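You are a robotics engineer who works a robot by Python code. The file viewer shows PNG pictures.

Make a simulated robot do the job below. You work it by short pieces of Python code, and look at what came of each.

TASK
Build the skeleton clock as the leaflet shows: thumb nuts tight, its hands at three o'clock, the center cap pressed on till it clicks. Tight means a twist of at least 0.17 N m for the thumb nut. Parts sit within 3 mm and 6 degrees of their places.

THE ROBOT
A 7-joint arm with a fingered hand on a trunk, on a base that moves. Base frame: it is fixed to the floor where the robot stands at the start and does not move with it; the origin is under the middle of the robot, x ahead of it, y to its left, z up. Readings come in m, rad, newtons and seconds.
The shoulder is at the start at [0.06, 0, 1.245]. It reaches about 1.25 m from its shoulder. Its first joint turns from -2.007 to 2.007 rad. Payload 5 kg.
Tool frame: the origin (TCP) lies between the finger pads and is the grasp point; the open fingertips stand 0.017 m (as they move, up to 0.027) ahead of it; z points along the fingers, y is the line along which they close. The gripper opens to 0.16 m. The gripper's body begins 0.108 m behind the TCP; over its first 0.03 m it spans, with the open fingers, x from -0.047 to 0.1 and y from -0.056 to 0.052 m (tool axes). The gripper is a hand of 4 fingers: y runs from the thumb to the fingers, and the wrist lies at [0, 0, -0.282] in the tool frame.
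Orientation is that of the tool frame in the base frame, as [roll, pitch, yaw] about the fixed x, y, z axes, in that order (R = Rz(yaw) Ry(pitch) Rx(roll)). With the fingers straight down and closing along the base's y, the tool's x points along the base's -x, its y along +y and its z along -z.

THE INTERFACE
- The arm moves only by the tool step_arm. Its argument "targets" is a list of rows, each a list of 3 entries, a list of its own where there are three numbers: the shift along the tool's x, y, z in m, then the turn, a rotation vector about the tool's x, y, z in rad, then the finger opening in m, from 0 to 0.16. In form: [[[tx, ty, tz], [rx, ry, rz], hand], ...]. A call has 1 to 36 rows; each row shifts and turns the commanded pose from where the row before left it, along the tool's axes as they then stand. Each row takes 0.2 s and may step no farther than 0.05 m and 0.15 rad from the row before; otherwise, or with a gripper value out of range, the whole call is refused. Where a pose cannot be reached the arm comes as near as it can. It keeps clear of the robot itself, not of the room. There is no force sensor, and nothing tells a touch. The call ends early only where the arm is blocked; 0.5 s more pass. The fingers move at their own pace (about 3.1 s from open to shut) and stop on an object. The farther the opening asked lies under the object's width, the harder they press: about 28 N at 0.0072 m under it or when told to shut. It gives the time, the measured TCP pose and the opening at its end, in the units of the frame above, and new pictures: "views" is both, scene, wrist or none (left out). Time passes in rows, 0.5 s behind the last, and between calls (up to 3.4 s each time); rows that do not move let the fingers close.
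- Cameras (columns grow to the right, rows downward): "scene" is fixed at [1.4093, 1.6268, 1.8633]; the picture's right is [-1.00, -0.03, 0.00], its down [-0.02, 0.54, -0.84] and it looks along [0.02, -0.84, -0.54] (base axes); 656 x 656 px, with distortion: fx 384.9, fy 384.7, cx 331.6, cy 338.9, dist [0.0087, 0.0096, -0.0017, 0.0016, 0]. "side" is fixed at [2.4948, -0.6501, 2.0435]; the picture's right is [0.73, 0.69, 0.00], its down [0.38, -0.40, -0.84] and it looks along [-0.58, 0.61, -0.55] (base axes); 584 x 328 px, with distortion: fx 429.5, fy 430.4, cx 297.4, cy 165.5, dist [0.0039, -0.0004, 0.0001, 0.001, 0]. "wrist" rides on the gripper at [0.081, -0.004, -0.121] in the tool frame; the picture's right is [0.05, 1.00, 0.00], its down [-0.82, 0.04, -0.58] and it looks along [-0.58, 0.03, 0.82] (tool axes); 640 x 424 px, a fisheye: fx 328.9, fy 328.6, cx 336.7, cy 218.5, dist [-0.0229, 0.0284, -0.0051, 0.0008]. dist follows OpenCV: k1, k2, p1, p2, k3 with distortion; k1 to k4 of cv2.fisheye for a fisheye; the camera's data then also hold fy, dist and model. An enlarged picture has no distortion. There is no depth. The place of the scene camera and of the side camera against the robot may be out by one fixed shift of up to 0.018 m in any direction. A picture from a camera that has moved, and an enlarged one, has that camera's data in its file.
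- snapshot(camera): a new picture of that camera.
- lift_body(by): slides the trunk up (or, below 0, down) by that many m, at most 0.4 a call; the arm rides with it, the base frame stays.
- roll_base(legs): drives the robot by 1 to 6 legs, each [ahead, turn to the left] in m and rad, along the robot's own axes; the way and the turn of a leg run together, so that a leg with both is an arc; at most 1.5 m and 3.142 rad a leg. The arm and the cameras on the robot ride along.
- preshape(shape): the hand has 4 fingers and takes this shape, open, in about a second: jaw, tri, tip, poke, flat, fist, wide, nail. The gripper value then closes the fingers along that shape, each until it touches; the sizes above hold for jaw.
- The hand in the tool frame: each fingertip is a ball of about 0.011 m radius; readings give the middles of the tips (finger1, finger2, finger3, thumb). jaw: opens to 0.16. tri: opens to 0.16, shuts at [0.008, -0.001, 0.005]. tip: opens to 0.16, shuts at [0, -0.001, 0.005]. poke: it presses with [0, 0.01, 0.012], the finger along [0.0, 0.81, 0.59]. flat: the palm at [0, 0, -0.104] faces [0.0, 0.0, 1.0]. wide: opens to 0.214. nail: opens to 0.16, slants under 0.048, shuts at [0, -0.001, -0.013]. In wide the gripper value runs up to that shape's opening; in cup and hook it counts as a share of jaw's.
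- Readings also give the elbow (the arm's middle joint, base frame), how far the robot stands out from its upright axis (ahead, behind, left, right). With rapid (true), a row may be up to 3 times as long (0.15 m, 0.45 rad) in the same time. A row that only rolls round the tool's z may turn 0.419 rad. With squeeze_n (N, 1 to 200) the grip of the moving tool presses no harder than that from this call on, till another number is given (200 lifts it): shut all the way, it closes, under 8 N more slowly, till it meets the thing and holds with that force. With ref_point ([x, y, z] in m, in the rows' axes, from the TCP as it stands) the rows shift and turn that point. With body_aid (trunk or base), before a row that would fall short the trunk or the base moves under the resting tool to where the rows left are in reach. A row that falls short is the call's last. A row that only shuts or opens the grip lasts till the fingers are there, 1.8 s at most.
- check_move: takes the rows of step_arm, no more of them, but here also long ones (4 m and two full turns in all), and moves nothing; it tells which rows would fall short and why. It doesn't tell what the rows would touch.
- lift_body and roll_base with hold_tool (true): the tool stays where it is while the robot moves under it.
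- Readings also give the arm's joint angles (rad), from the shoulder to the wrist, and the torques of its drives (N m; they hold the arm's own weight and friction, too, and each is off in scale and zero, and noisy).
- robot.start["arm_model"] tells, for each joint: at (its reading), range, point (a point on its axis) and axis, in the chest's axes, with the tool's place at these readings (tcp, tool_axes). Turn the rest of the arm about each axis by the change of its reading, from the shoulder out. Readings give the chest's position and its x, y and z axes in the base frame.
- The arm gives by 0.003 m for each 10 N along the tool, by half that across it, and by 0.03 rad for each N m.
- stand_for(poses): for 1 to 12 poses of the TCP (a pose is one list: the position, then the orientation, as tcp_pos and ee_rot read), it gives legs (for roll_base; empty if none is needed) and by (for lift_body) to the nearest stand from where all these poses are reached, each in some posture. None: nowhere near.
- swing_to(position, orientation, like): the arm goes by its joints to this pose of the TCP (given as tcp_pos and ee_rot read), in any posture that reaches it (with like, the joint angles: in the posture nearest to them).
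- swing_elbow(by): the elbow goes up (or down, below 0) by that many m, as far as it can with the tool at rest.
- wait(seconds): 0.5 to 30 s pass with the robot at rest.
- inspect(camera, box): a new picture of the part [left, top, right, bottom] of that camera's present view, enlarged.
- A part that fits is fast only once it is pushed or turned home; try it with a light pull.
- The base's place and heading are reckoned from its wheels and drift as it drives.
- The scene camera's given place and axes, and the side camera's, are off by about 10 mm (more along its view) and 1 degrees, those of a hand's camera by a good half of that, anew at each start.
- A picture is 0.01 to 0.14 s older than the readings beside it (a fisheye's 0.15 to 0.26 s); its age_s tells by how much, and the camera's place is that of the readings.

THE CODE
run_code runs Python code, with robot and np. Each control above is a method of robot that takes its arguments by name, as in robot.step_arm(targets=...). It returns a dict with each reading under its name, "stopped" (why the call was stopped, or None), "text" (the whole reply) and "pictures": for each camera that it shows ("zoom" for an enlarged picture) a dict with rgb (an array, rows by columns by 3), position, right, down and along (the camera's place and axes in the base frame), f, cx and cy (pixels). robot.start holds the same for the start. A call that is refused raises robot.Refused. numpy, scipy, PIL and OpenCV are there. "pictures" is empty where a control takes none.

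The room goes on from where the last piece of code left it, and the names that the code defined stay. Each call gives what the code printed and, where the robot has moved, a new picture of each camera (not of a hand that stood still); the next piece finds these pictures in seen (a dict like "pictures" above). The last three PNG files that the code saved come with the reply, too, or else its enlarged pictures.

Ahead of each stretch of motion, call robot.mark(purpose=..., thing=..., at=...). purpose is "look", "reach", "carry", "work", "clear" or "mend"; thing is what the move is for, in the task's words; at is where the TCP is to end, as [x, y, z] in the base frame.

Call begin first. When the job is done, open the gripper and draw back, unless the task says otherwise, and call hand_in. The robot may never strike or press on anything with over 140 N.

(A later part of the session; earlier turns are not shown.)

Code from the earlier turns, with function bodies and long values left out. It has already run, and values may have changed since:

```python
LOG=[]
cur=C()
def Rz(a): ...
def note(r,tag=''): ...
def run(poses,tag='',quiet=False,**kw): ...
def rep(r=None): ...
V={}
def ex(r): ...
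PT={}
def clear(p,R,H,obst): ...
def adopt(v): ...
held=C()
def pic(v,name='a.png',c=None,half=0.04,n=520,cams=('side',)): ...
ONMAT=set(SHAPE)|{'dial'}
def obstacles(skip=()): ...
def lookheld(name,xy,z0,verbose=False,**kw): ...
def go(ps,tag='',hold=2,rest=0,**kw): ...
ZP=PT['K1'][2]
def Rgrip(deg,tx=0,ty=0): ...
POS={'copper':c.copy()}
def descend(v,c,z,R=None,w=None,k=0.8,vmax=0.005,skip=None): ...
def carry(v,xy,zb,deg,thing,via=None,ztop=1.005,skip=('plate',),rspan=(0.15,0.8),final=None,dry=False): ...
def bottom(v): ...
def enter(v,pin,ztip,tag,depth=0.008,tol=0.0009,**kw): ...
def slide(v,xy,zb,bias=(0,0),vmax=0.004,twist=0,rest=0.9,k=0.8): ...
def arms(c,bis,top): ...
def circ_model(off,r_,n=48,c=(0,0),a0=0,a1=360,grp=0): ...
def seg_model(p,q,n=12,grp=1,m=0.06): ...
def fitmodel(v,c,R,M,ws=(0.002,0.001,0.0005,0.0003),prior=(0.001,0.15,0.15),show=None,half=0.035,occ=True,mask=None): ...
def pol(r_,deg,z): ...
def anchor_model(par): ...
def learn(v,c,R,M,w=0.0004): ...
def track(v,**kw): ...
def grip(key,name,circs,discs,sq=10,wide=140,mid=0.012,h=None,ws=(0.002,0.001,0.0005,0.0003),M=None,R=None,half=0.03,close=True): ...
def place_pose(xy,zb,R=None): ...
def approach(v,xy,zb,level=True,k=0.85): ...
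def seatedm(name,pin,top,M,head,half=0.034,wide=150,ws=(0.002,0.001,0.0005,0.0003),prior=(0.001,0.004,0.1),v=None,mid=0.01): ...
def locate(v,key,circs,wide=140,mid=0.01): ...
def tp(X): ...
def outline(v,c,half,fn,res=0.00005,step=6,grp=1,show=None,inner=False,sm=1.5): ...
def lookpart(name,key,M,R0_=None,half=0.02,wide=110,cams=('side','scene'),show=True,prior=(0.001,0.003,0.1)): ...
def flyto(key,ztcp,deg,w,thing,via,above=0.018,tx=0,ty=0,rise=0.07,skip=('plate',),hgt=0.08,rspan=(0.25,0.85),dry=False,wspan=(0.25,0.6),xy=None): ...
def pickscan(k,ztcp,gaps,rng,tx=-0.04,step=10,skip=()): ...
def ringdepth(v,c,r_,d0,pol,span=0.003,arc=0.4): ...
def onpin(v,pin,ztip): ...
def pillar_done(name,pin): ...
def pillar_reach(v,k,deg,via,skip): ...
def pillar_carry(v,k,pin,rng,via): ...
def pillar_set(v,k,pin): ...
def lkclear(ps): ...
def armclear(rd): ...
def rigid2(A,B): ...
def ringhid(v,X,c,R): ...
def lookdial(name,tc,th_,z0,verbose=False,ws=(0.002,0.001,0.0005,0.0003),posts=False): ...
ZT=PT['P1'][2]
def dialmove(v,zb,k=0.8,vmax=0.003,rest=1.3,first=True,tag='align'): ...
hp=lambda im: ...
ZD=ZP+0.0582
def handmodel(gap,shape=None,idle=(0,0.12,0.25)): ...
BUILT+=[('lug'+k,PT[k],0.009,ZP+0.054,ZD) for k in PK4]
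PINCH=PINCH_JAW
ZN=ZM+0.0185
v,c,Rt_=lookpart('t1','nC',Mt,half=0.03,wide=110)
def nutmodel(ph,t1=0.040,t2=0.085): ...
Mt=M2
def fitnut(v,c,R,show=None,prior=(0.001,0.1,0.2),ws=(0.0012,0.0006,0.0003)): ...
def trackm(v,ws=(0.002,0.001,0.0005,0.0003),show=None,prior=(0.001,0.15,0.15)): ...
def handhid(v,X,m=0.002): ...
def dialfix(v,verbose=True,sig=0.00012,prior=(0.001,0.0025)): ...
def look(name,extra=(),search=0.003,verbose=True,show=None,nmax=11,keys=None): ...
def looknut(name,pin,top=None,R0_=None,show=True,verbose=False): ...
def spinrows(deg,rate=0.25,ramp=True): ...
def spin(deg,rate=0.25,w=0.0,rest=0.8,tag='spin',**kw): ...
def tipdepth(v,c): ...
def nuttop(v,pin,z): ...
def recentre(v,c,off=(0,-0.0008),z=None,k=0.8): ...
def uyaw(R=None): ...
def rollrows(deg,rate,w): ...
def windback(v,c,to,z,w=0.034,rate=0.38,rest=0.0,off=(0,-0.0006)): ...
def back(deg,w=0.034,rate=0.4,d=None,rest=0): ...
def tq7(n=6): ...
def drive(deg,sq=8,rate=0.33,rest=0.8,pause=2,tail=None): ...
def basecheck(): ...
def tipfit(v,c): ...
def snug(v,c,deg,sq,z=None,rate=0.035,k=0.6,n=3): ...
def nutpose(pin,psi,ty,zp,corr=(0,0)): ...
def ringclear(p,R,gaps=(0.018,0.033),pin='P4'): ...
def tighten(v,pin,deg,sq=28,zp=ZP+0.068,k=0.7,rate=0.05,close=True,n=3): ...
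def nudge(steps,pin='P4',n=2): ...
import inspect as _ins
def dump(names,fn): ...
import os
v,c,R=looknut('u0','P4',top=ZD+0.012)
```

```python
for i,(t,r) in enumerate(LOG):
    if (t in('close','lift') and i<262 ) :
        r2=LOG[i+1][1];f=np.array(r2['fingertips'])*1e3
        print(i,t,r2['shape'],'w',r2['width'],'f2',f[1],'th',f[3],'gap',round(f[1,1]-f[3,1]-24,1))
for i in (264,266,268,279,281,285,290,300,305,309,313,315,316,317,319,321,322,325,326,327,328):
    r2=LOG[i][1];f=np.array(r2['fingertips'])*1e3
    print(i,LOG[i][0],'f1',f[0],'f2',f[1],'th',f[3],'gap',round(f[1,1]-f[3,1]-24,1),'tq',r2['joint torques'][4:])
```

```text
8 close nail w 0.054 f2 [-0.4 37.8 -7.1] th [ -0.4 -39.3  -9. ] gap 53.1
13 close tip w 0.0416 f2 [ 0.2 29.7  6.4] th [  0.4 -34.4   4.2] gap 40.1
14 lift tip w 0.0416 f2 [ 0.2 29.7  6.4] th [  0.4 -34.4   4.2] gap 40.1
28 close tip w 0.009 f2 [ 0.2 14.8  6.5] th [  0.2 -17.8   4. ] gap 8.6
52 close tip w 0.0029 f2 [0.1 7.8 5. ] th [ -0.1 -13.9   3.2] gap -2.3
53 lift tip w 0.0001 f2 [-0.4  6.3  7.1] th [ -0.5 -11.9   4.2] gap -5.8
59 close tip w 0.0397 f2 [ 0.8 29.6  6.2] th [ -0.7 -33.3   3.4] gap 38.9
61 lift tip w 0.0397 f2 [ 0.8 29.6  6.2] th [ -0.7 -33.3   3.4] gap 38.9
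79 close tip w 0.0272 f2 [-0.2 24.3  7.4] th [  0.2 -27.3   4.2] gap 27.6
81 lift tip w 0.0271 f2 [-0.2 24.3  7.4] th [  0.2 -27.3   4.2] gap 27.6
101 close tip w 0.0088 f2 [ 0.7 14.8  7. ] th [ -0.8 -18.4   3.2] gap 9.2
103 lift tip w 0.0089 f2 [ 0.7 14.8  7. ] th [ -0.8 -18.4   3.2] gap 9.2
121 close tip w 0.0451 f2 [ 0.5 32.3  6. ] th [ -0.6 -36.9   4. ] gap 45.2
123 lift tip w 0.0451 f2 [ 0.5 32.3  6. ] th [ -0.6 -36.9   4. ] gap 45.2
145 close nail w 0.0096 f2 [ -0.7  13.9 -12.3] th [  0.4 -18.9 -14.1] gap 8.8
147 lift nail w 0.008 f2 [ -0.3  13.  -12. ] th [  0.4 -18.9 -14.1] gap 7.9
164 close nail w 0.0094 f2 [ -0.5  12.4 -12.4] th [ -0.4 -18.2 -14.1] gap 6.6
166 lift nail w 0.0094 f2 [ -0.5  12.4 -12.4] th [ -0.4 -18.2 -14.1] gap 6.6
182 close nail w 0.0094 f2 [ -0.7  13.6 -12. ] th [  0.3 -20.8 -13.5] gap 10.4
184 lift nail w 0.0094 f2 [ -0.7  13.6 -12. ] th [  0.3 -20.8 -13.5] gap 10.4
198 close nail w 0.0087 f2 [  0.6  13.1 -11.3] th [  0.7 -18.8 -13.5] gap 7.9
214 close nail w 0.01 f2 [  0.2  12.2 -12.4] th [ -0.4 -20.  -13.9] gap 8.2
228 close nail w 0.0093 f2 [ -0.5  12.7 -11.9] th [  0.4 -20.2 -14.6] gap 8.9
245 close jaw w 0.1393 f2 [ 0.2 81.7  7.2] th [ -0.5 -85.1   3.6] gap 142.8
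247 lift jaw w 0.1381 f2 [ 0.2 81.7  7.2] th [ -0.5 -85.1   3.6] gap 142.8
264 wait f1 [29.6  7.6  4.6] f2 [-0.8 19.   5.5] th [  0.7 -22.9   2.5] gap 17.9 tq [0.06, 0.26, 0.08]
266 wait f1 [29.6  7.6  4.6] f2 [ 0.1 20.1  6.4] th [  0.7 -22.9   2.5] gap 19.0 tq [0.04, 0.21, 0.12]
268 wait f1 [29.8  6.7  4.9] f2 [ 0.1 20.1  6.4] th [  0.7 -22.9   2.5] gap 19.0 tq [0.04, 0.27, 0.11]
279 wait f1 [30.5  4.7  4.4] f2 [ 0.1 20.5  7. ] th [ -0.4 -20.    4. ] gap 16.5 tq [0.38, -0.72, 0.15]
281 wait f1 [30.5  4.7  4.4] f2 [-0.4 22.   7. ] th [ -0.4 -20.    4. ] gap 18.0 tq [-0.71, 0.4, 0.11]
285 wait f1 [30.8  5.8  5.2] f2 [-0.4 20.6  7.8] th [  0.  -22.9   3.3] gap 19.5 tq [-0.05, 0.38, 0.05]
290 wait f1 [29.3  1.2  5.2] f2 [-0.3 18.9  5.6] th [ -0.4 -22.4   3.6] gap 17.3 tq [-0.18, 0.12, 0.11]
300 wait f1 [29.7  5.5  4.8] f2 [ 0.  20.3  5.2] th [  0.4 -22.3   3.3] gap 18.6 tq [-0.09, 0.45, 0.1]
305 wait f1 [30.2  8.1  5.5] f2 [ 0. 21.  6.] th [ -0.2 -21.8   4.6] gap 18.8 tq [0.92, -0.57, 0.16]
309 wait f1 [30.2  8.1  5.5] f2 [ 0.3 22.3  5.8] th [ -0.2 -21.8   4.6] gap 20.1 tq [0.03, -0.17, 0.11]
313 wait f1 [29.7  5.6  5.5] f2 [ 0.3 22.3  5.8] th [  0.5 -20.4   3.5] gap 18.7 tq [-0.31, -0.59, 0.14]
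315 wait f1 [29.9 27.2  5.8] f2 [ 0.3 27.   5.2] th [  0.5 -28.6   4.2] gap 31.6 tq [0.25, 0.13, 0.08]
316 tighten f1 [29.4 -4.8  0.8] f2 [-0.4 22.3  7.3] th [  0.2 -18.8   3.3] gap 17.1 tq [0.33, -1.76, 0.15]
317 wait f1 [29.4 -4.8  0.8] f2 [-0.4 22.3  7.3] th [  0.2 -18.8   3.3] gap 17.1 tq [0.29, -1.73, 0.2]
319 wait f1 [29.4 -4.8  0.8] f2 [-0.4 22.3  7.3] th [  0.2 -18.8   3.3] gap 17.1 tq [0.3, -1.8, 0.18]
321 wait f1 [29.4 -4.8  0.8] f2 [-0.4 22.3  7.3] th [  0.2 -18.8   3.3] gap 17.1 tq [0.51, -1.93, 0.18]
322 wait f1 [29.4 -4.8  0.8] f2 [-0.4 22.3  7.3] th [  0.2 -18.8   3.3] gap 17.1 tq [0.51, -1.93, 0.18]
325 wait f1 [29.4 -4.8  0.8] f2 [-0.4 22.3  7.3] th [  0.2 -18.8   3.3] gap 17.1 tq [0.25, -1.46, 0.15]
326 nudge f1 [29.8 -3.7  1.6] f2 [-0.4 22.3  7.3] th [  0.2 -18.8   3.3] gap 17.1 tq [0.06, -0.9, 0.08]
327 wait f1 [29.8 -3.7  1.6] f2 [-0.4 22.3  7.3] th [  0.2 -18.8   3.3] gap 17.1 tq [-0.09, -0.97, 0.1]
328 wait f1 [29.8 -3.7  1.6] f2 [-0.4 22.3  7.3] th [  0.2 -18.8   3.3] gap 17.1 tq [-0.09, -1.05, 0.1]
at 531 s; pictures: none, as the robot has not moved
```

```python
BUILT.append(('nutP4',PT['P4'].copy(),0.0125,ZD,ZD+0.012))
print([ (round(b[0]*1e3,1),b[1]) for b in (clear(V['u0'].tp,V['u0'].tR,handmodel(g_)[0],[o for o in obstacles(['plate','P4','pilP4','nutP4'])]) for g_ in (0.018,0.034))])
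for key in ('nD','nA','nB'):
    out=[]
    for deg in range(-90,100,15):
        R=Rgrip(deg);g=np.r_[PT[key][:2]-(R@PINCH)[:2],ZN]
        d=min((clear(g,R,handmodel(g_)[0],obstacles([key,'mat','plate'])) for g_ in (0.02,0.038)),key=lambda b:b[0]);out.append((deg,round(d[0]*1e3),d[1]))
    print(key,PT[key],out)
print([ (j['range']) for j in robot.start['arm_model']['joints']] if 'joints' in robot.start['arm_model'] else robot.start['arm_model'].keys())
print(Rt_, np.degrees(np.arctan2(Rt_[1,0],Rt_[0,0])))
```

```text
[(np.float64(0.4), 'ring'), (np.float64(0.5), 'ring')]
nD [0.7323 0.0568 0.8638] [(-90, 16, 'minh'), (-75, 9, 'minh'), (-60, 5, 'minh'), (-45, 7, 'minh'), (-30, 14, 'minh'), (-15, 12, 'minh'), (0, 11, 'minh'), (15, 5, 'minh'), (30, 6, 'minh'), (45, 13, 'minh'), (60, 18, 'minh'), (75, 23, 'minh'), (90, 30, 'minh')]
nA [ 1.0003 -0.0704  0.8639] [(-90, 112, 'nB'), (-75, 110, 'nB'), (-60, 113, 'nB'), (-45, 120, 'nB'), (-30, 129, 'nB'), (-15, 137, 'nB'), (0, 131, 'nB'), (15, 126, 'nB'), (30, 119, 'nB'), (45, 108, 'nB'), (60, 101, 'nB'), (75, 99, 'nB'), (90, 103, 'nB')]
nB [ 0.8265 -0.1135  0.8639] [(-90, 63, 'peg'), (-75, 71, 'peg'), (-60, 69, 'peg'), (-45, 63, 'peg'), (-30, 58, 'peg'), (-15, 51, 'peg'), (0, 42, 'peg'), (15, 35, 'peg'), (30, 36, 'peg'), (45, 44, 'peg'), (60, 44, 'peg'), (75, 36, 'peg'), (90, 35, 'peg')]
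dict_keys(['at', 'range', 'point', 'axis', 'slides', 'tcp', 'tool_axes'])
[[ 1.     -0.     -0.001 ]
 [ 0.      1.      0.0014]
 [ 0.001  -0.0014  1.    ]] 0.0011112480190215595
at 531 s; pictures: none, as the robot has not moved
```

```python
print(robot.start['arm_model']['range'])
robot.mark(purpose='clear',thing='thumb nut',at=list(cur.p+[0,0,0.07]))
adopt(V['u0'])
r=go([(cur.p+[0,0,0.001],cur.R,0.034),(cur.p+[0,0,0.003],cur.R,0.034)],'open',hold=1)
r=flyto('nD',ZN,-25,0.038,'thumb nut',via=[[0.81,0.28,1.0]],above=0.015,rise=0.06,skip=('plate','P4','pilP4','nutP4','lugP4'),hgt=0.07,rspan=(0.15,0.8))
v,c,R=lookpart('nD0','nD',Mt,half=0.03)
```

```text
[[-1.95477, 1.95477], [-0.31416, 2.70526], [-2.56563, 2.56563], [0.03491, 2.56563], [-2.86234, 2.86234], [-2.00713, 2.00713], [-3.00197, 3.00197]]
t 532.0 tcp [0.8543 0.472  0.9402] err mm [ 3.4 -3.  -1.5] rot err mrad [-1.5 -2.1 -1.8] w 0.02 tq [-0.05, -42.27, -7.5, -11.24, 0.21, -0.13, 0.07]
rows 25 least clearance mm 5.5 ring row 0 leaflet 69
every row is in reach
t 539.0 tcp [0.7349 0.0562 0.8861] err mm [ 2.1 -1.7  0.7] rot err mrad [-0.7 -5.2 -3.3] w 0.0373 tq [-0.3, -37.94, -0.97, -7.57, 0.0, 0.24, 0.08]
[0.574, 0.78, 0.091, 1.962, -0.168, 0.408, -1.281]
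  part seen at [ 0.19 -0.08 -0.36] ['36/36', '80/80'] landmarks 2 tcp over mat 34.89 tcp over part top 23.29
part off the pinch (tool x,y) mm [ 1.89 -0.33] pinch over top 18.09 balls (read) over top [16.4 19.7] tilt [ 5.7 -0.9]
at 539 s; pictures: scene, wrist, side, a.png
```

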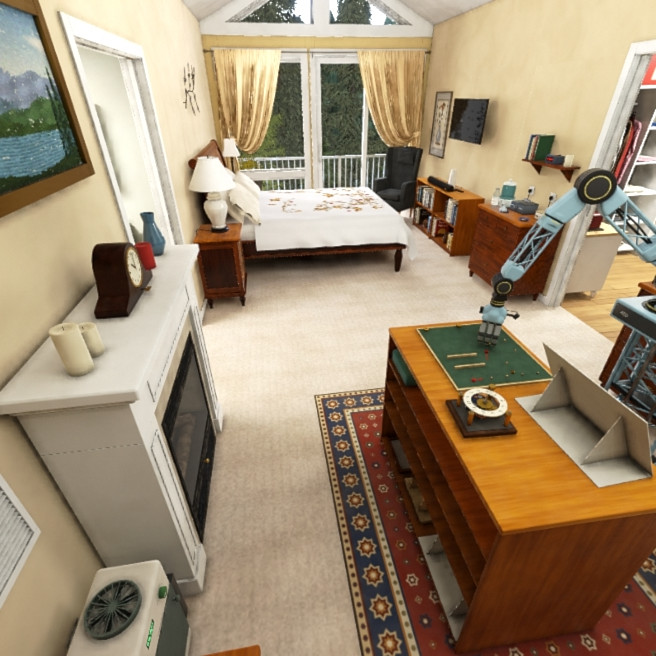

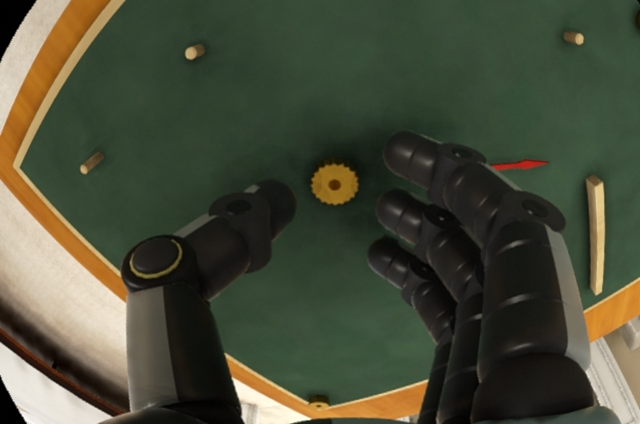

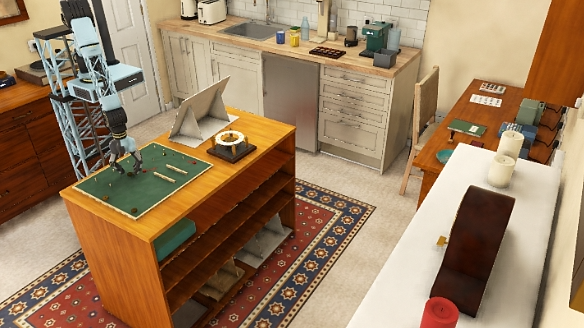

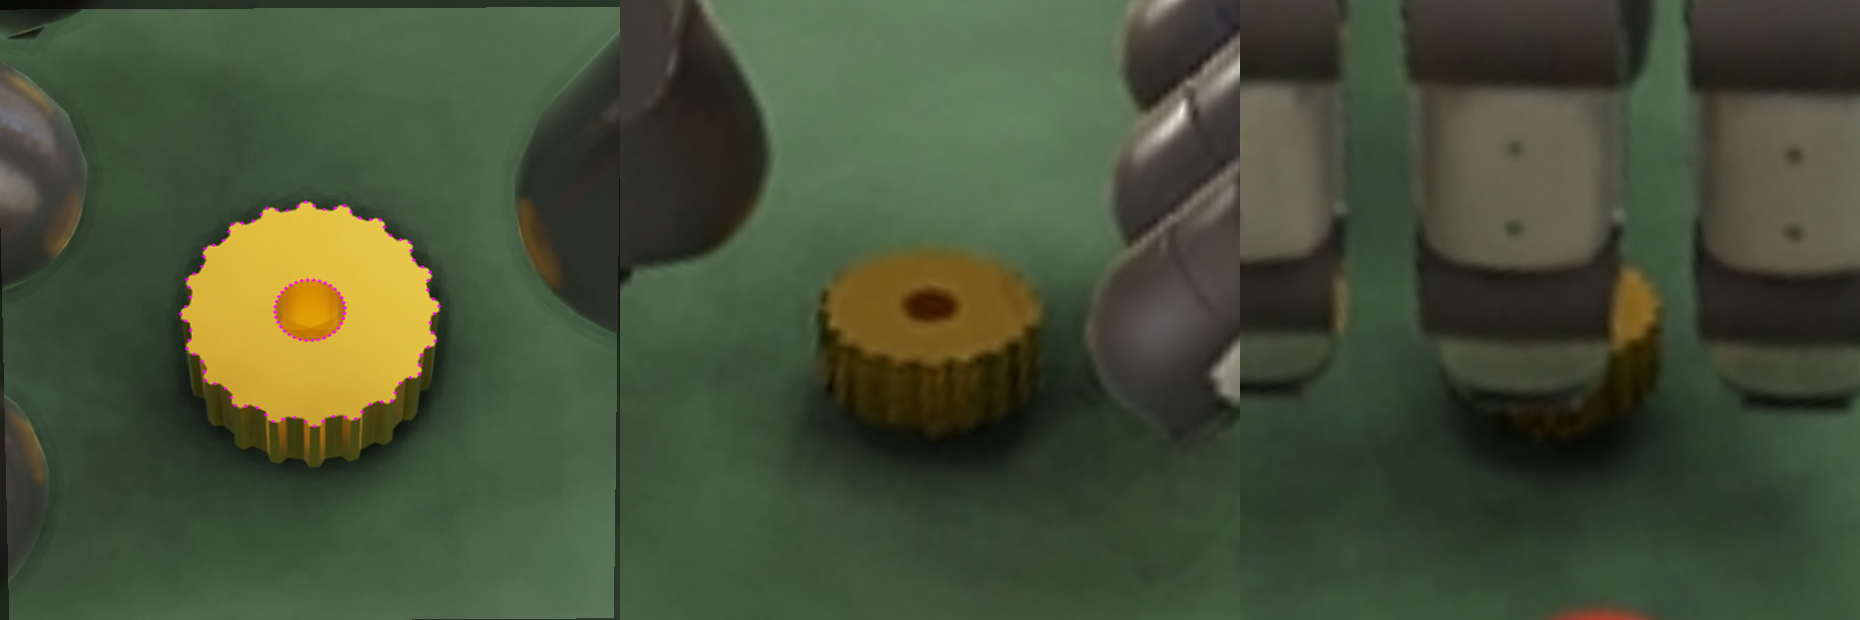

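```python
POS['nD']=c.copy()
r=descend(v,c,c[2]+0.0185-0.012-0.0052+0.0003,w=0.034)
v,c,R=lookpart('nD1','nD',Mt,R0_=R,half=0.03)
```

```text
t 541.2 tcp [0.7337 0.0579 0.8694] err mm [ 0.3  0.2 -0.9] rot err mrad [0.2 0.5 1.9] w 0.0346 tq [-0.29, -38.45, -0.72, -7.21, 0.0, 0.23, 0.1]
  part seen at [-0.13  0.05  0.26] ['36/36', '80/80'] landmarks 1 tcp over mat 17.33 tcp over part top 5.47
part off the pinch (tool x,y) mm [ 0.7  -0.73] pinch over top 0.27 balls (read) over top [-1.1  1. ] tilt [ 5.  -0.4]
at 541 s; pictures: scene, wrist, side, a.png
```

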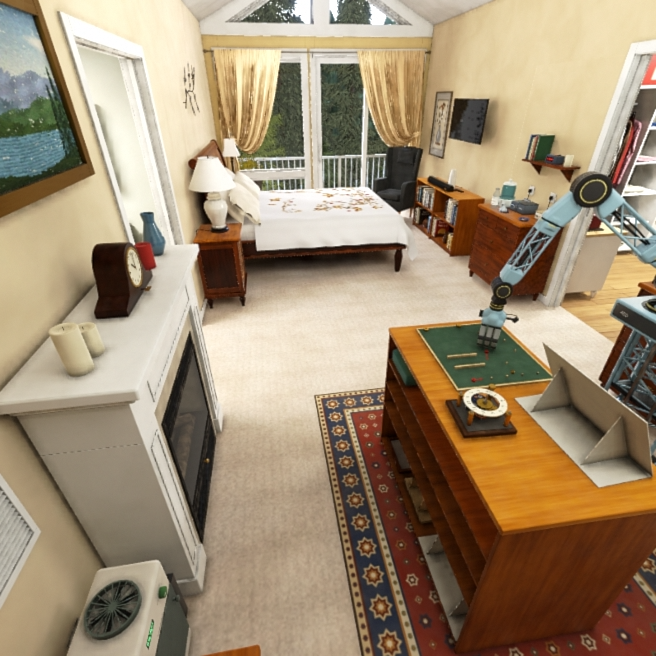

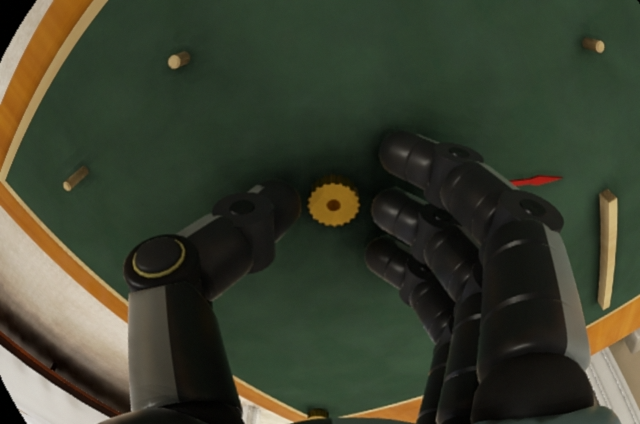

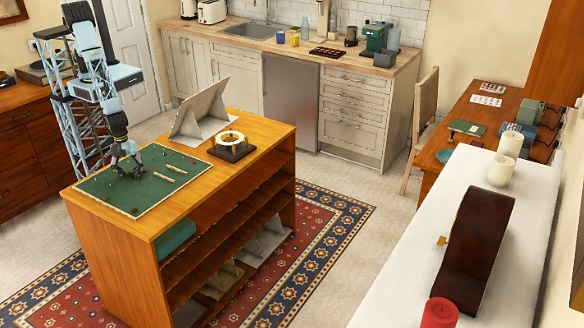

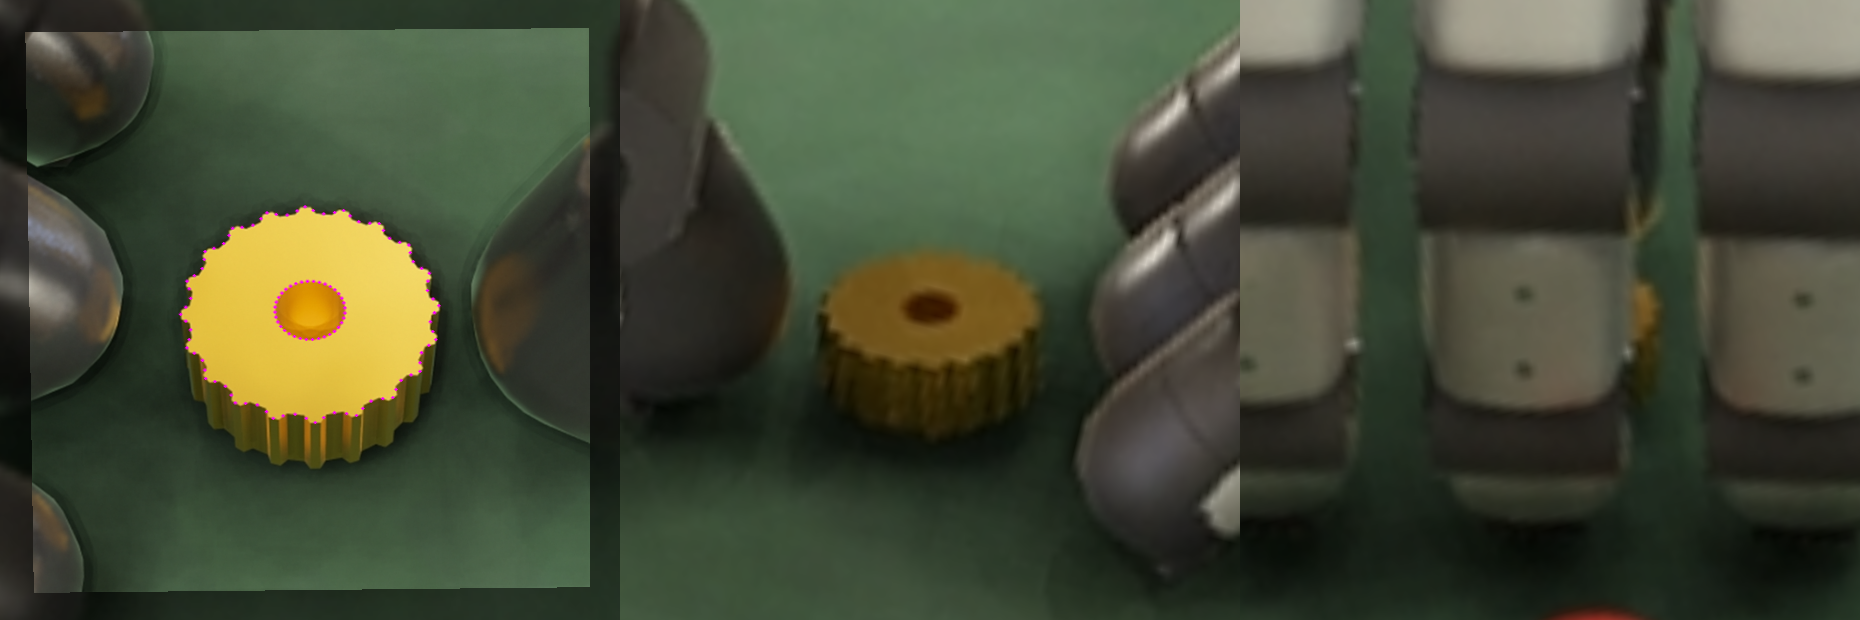

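```python
POS['nD']=c.copy();held.head=None
v=grip('nD','nD2',None,[(0,0.0125),(0.01,0.0125)],sq=6,wide=110,mid=0.002,h=0.012,M=Mt,R=R,half=0.03)
for deg in (110,120,130,140):
    print(deg);carry(v,PT['P11'],ZT+0.006,deg,'thumb nut',via=[[0.84,0.30,1.0]],ztop=0.99,rspan=(0.08,0.92),dry=True)
```

```text
t 543.1 tcp [0.7337 0.0579 0.8693] err mm [ 0.3  0.2 -1. ] rot err mrad [0.2 0.5 1.9] w 0.0141 tq [-0.02, -38.6, -1.02, -7.08, 0.07, 0.31, 0.04]
[[0.0306, 0.0085, 0.0057], [-0.0002, 0.0203, 0.0069], [-0.0293, 0.0082, 0.0052], [-0.0007, -0.0248, 0.0039]]
  held: moved [0.31 0.06 0.2 ] turned mrad [ -0.3  -0.4 -10.1] ['36/36', '60/60']
bottom off axis mm [-0.26  0.19] height over seat -0.35 tilt mrad [0.5 0.4]
  top in tool [ 0.77 -1.37  5.41]
110
rows 27 least clearance mm 2.2 mat row 0 leaflet 124
every row is in reach
120
rows 28 least clearance mm 2.2 mat row 0 leaflet 128
every row is in reach
130
rows 29 least clearance mm 2.3 mat row 0 leaflet 130
every row is in reach
140
rows 30 least clearance mm 2.1 mat row 0 leaflet 130
would fall short: row 26, 27 (row 26: joint 7 at its end (1 is at the shoulder); short by 0.005 m and 0.017 rad; another posture of the arm reaches the last pose; with body_aid the robot looks for a place from which the rows are in reach)
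at 543 s; pictures: scene, wrist, side, a.png
```

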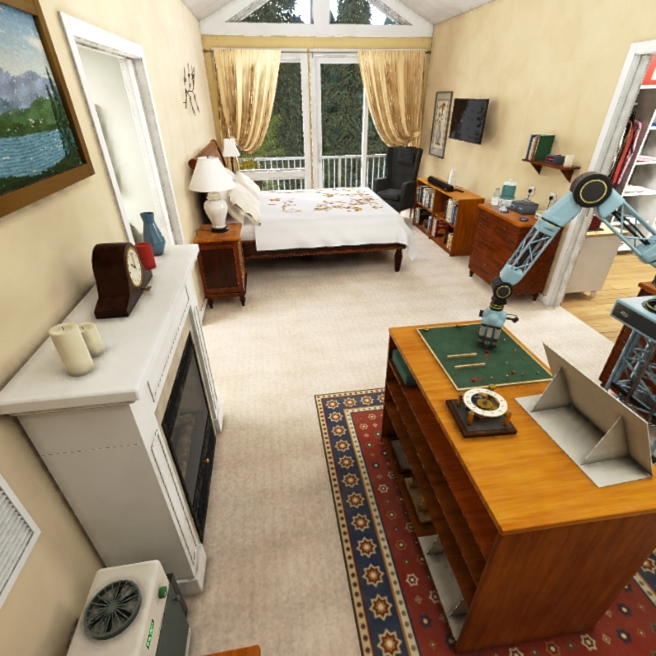

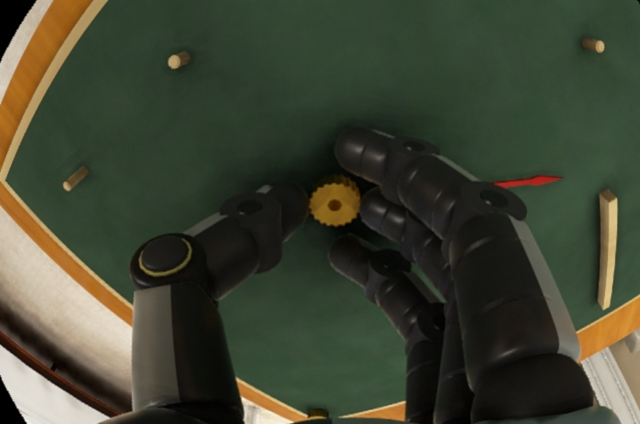

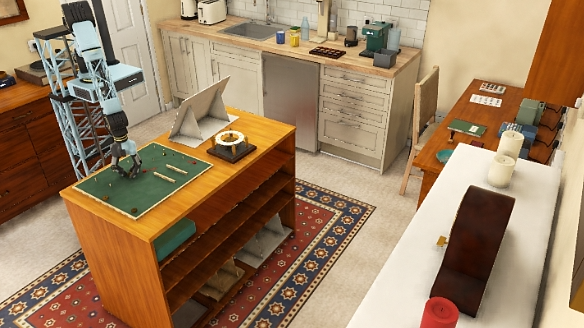

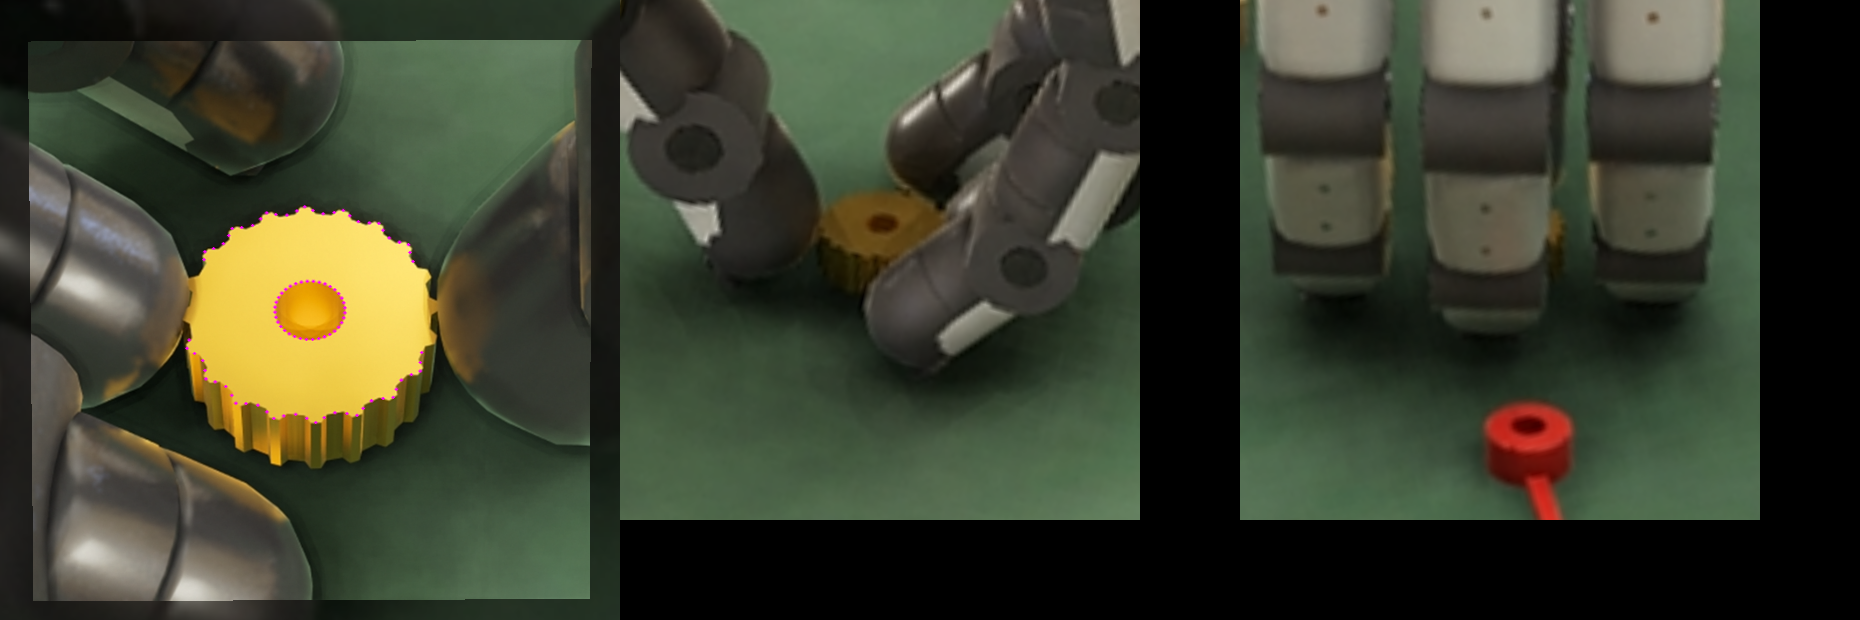

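```python
r=note(robot.wait(seconds=0.5),'wait');print(r['fingertips'])
r=carry(v,PT['P11'],ZT+0.006,124,'thumb nut',via=[[0.84,0.30,1.0]],ztop=0.99,rspan=(0.08,0.92))
v=lookheld('nD3',PT['P11'],ZT)
```

```text
[[0.0303, 0.0042, 0.006], [-0.0001, 0.0206, 0.0074], [-0.0297, 0.0059, 0.0055], [0.0004, -0.0238, 0.0035]]
rows 28 least clearance mm 2.1 mat row 0 leaflet 129
every row is in reach
t 551.0 tcp [0.9609 0.6098 0.96  ] err mm [-1.5  1.  -0.1] rot err mrad [0.7 0.7 5.4] w 0.0109 tq [-0.16, -51.08, 10.14, -11.42, -0.01, 0.28, 0.08]
[0.063, 1.215, 0.702, 0.983, -0.712, 1.166, -2.976]
  dial fix 234/399 change [ 0.05  0.02  0.08  0.23  0.37 -0.27] sd [0.1  0.08 0.24] points {'P1': 0.6, 'Bescape': 1.2, 'TPe': 0.5, 'Bblue': 0.6, 'TPb': 0.5, 'P4': 1.1} true-cmd [-2.24  0.6  -0.17]
  held: moved [-0.15  0.73  0.52] turned mrad [ -9.  -10.5 -42.7] ['36/36', '52/53']
bottom off axis mm [-3.11  0.37] height over seat 5.31 tilt mrad [14.6 -3.9]
  landmarks 6 top off axis [-2.94  0.32]
at 551 s; pictures: scene, wrist, side, a.png
```

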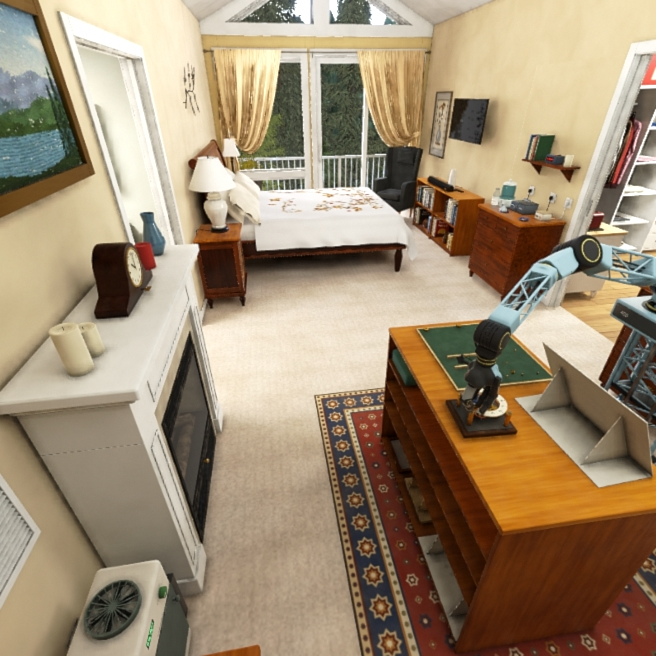

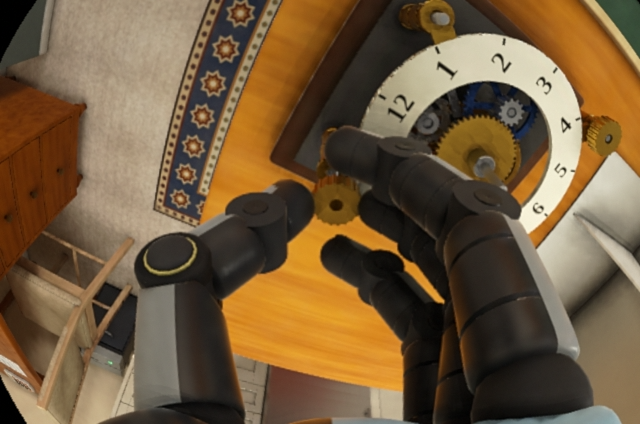

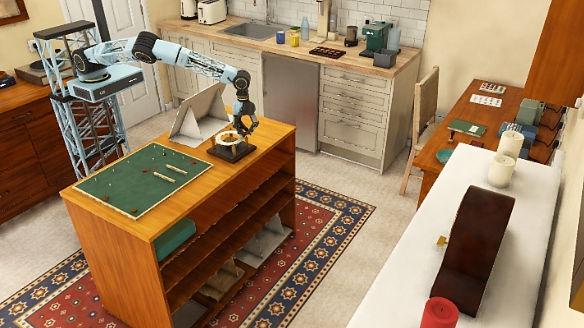

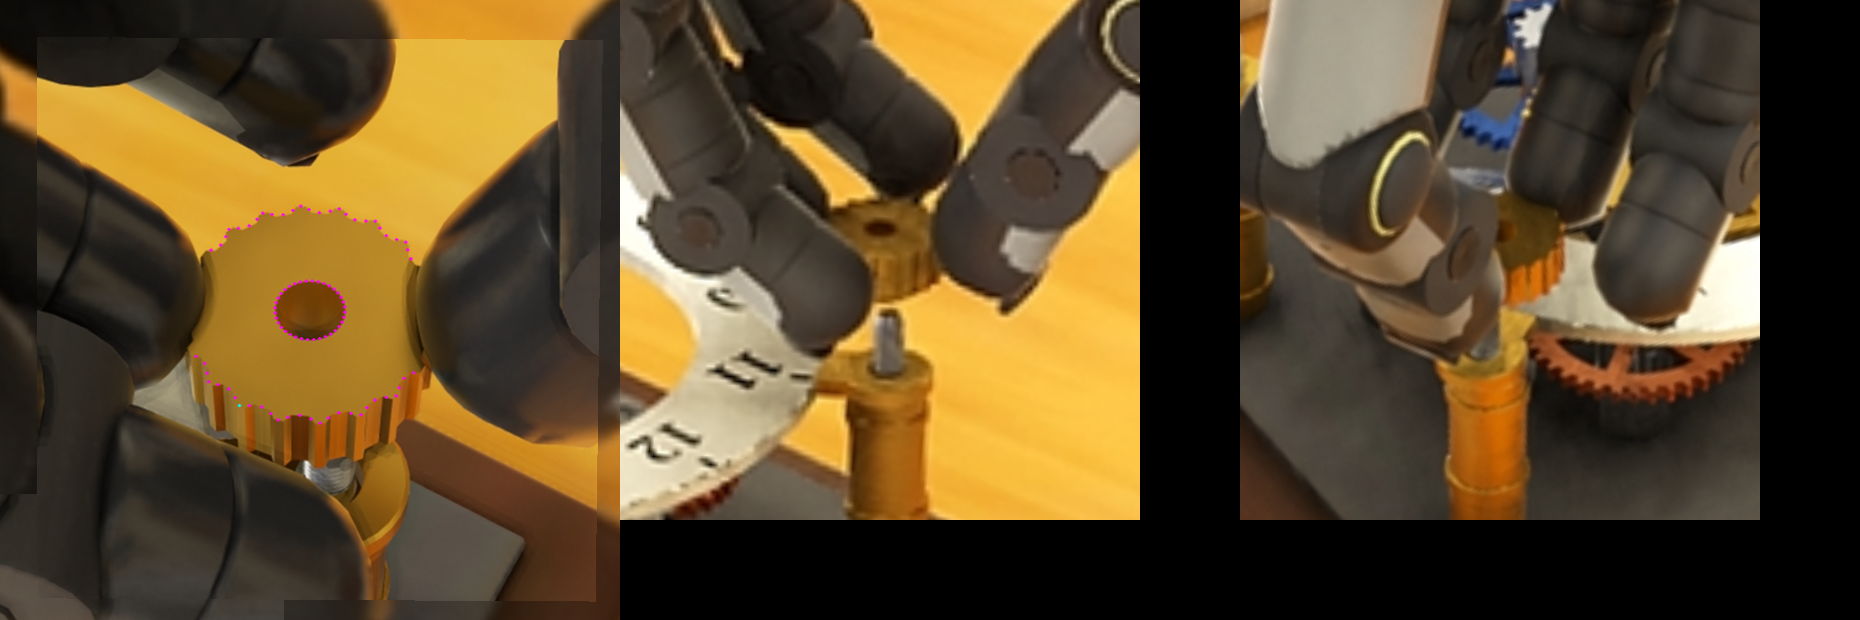

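```python
v=enter(v,'P11',ZT,'nD4',depth=0.0062,tol=0.0010)
print('bottom over dial',round((bottom(v)[2]-ZD)*1e3,2),'tcp',round((v.tp[2]-ZP)*1e3,2))
print(robot.check_move(targets=rollrows(380,0.33,0.0))['text'].split('\n')[0])
```

```text
t 553.3 tcp [0.9637 0.6082 0.9566] err mm [ 1.1 -0.9 -0.6] rot err mrad [1.9 5.  1.2] w 0.0109 tq [-0.21, -51.16, 10.02, -11.26, 0.0, 0.25, 0.08]
  dial fix 280/397 change [ 0.04  0.01  0.07  0.27  0.41 -0.29] sd [0.09 0.08 0.24] points {'P1': 0.5, 'Bescape': 1.3, 'TPe': 0.4, 'Bblue': 0.5, 'TPb': 0.4, 'P4': 1.1} true-cmd [-0.07 -1.62  0.46]
  held: moved [-0.08 -0.03  0.18] turned mrad [-0.3  1.4 -1.5] ['36/36', '51/53']
bottom off axis mm [-0.63 -1.45] height over seat 2.77 tilt mrad [ 4.1 -2. ]
  landmarks 6 top off axis [-0.59 -1.47]
t 555.5 tcp [0.9624 0.6103 0.9563] err mm [-0.6  1.6 -0.3] rot err mrad [-1.4  0.4  1.4] w 0.0109 tq [-0.21, -51.3, 9.89, -11.31, 0.0, 0.25, 0.1]
  dial fix 292/398 change [ 0.04  0.02  0.06  0.12  0.32 -0.29] sd [0.09 0.08 0.24] points {'P1': 0.6, 'Bescape': 1.1, 'TPe': 0.5, 'Bblue': 0.6, 'TPb': 0.4, 'P4': 1.1} true-cmd [-0.37  0.81 -0.08]
  held: moved [ 0.07  0.03 -0.15] turned mrad [ 0.4 -1.3  0.7] ['36/36', '54/54']
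bottom off axis mm [-0.47  0.53] height over seat 1.87 tilt mrad [ 5.  -2.9]
  landmarks 6 top off axis [-0.41  0.5 ]
t 557.5 tcp [0.9627 0.6099 0.9474] err mm [-0.3  0.7 -1.1] rot err mrad [ 2.  -2.8  1.5] w 0.0109 tq [-0.86, -49.49, 10.1, -10.37, 0.3, 0.2, 0.08]
  dial fix 176/386 change [ 0.04  0.01  0.08  0.33  0.43 -0.27] sd [0.09 0.07 0.23] points {'P1': 0.6, 'Bescape': 1.0, 'TPe': 0.5, 'Bblue': 0.6, 'TPb': 0.5, 'P4': 0.9} true-cmd [ 0.13 -0.27  0.5 ]
  held: moved [-0.06  0.03  1.2 ] turned mrad [  1.3   6.5 -38.4] ['36/36', '49/52']
bottom off axis mm [ 0.03 -0.1 ] height over seat -6.9 tilt mrad [-1.3  0.5]
  landmarks 6 top off axis [ 0.01 -0.1 ]
bottom over dial 4.9 tcp 82.25
every row is in reach
at 558 s; pictures: scene, wrist, side, a.png
```

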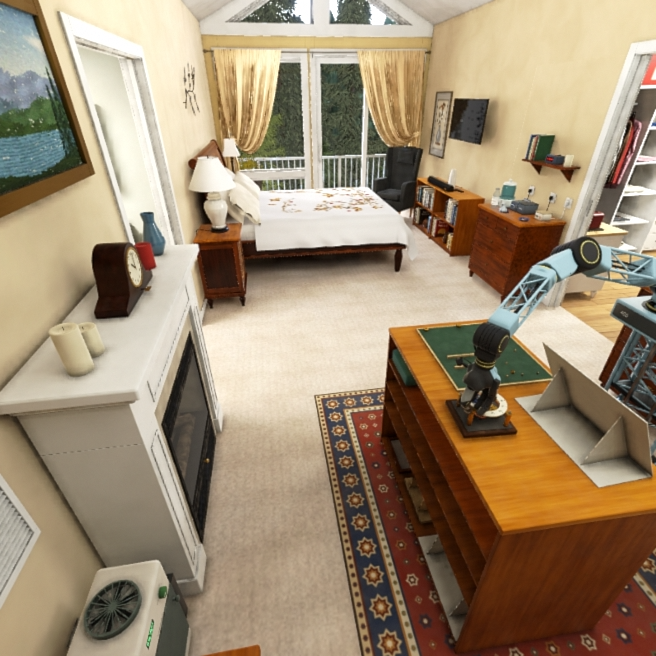

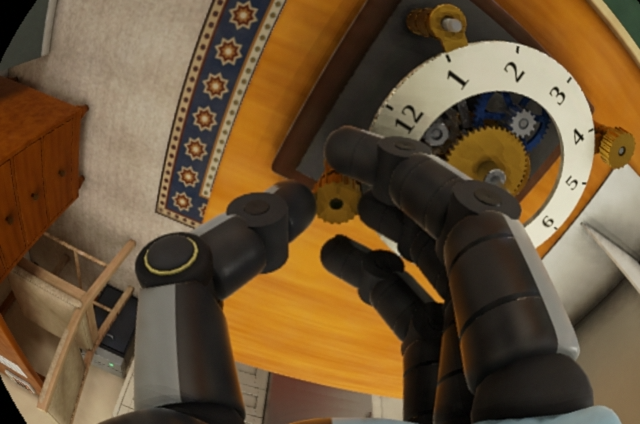

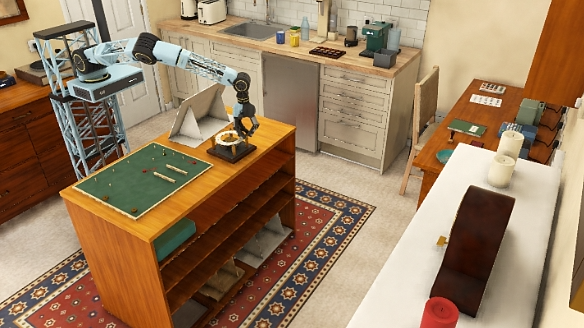

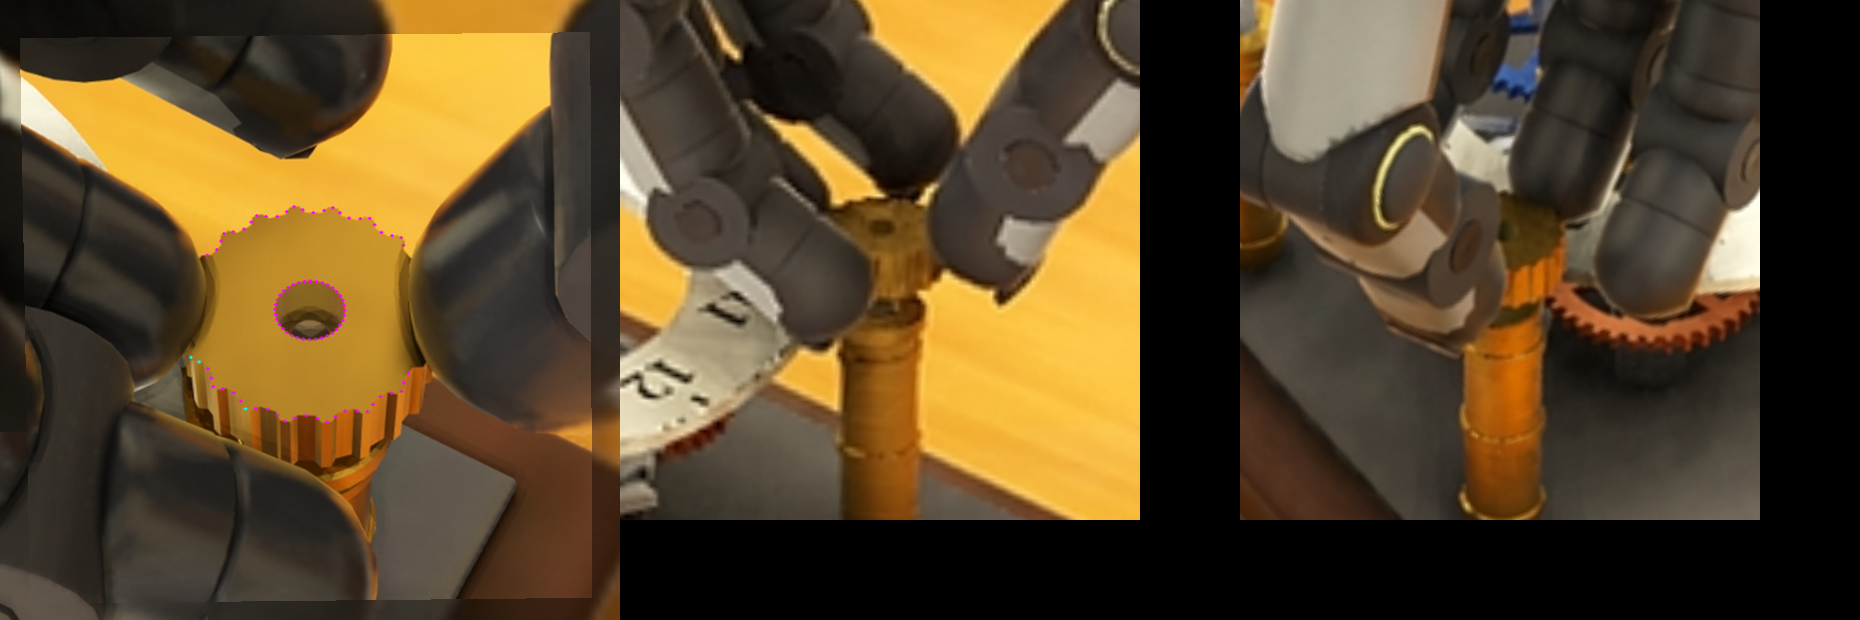

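```python
c=v.tp+v.tR@held.c;print('tip depth',tipdepth(v,c))
robot.mark(purpose='work',thing='thumb nut',at=list(np.r_[PT['P11'][:2],ZP+0.079]))
def first_stroke(deg,dz=0.0012,sq=8):
    rows=[[[0,0,dz],[0,0,0.1],0.0]]+rollrows(deg-np.degrees(0.1),0.33,0.0)
    r=note(robot.step_arm(targets=rows,squeeze_n=sq),'drive');cur.p=cur.p+cur.R@[0,0,dz];cur.R=cur.R@ex([0,0,np.radians(deg)]);cur.w=0.0
    if r['stopped']: print('STOPPED',r['stopped'],r['text'][:400])
    r=note(robot.wait(seconds=0.6),'wait');rep(r);print('  j7',r['joint angles'][6]);return r
r=first_stroke(380);held.on=False
v,c,R=looknut('nD5','P11');print('tip depth',tipdepth(v,c))
```

```text
tip depth (np.float64(4.96), 48.7)
t 563.0 tcp [0.9655 0.6099 0.9474] err mm [2.5 0.7 0.1] rot err mrad [-7.4 -4.6  3.5] w 0.0106 tq [0.17, -49.23, -13.51, -11.17, -0.02, 0.08, 0.07]
  j7 3.025
  dial fix 226/416 change [ 0.06 -0.02  0.07  0.79  0.84 -0.45] sd [0.11 0.08 0.2 ] points {'TPc': 1.2, 'Pc': 0.2, 'Bescape': 0.9, 'TPe': 0.6, 'Bblue': 0.8, 'TPb': 0.4, 'P4': 0.5} true-cmd [ 0.43 -0.42  0.13]
  nut: off axis [-0.08  0.03] over seat 3.53 tilt [2. 0.] knurl 17.02 ['36/36', '48/50'] in tool [-0.12 -0.45  6.96] tcp over plate 80.69 yaw -255.9
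tip depth (np.float64(3.92), 64.8)
at 563 s; pictures: scene, wrist, side, a.png
```

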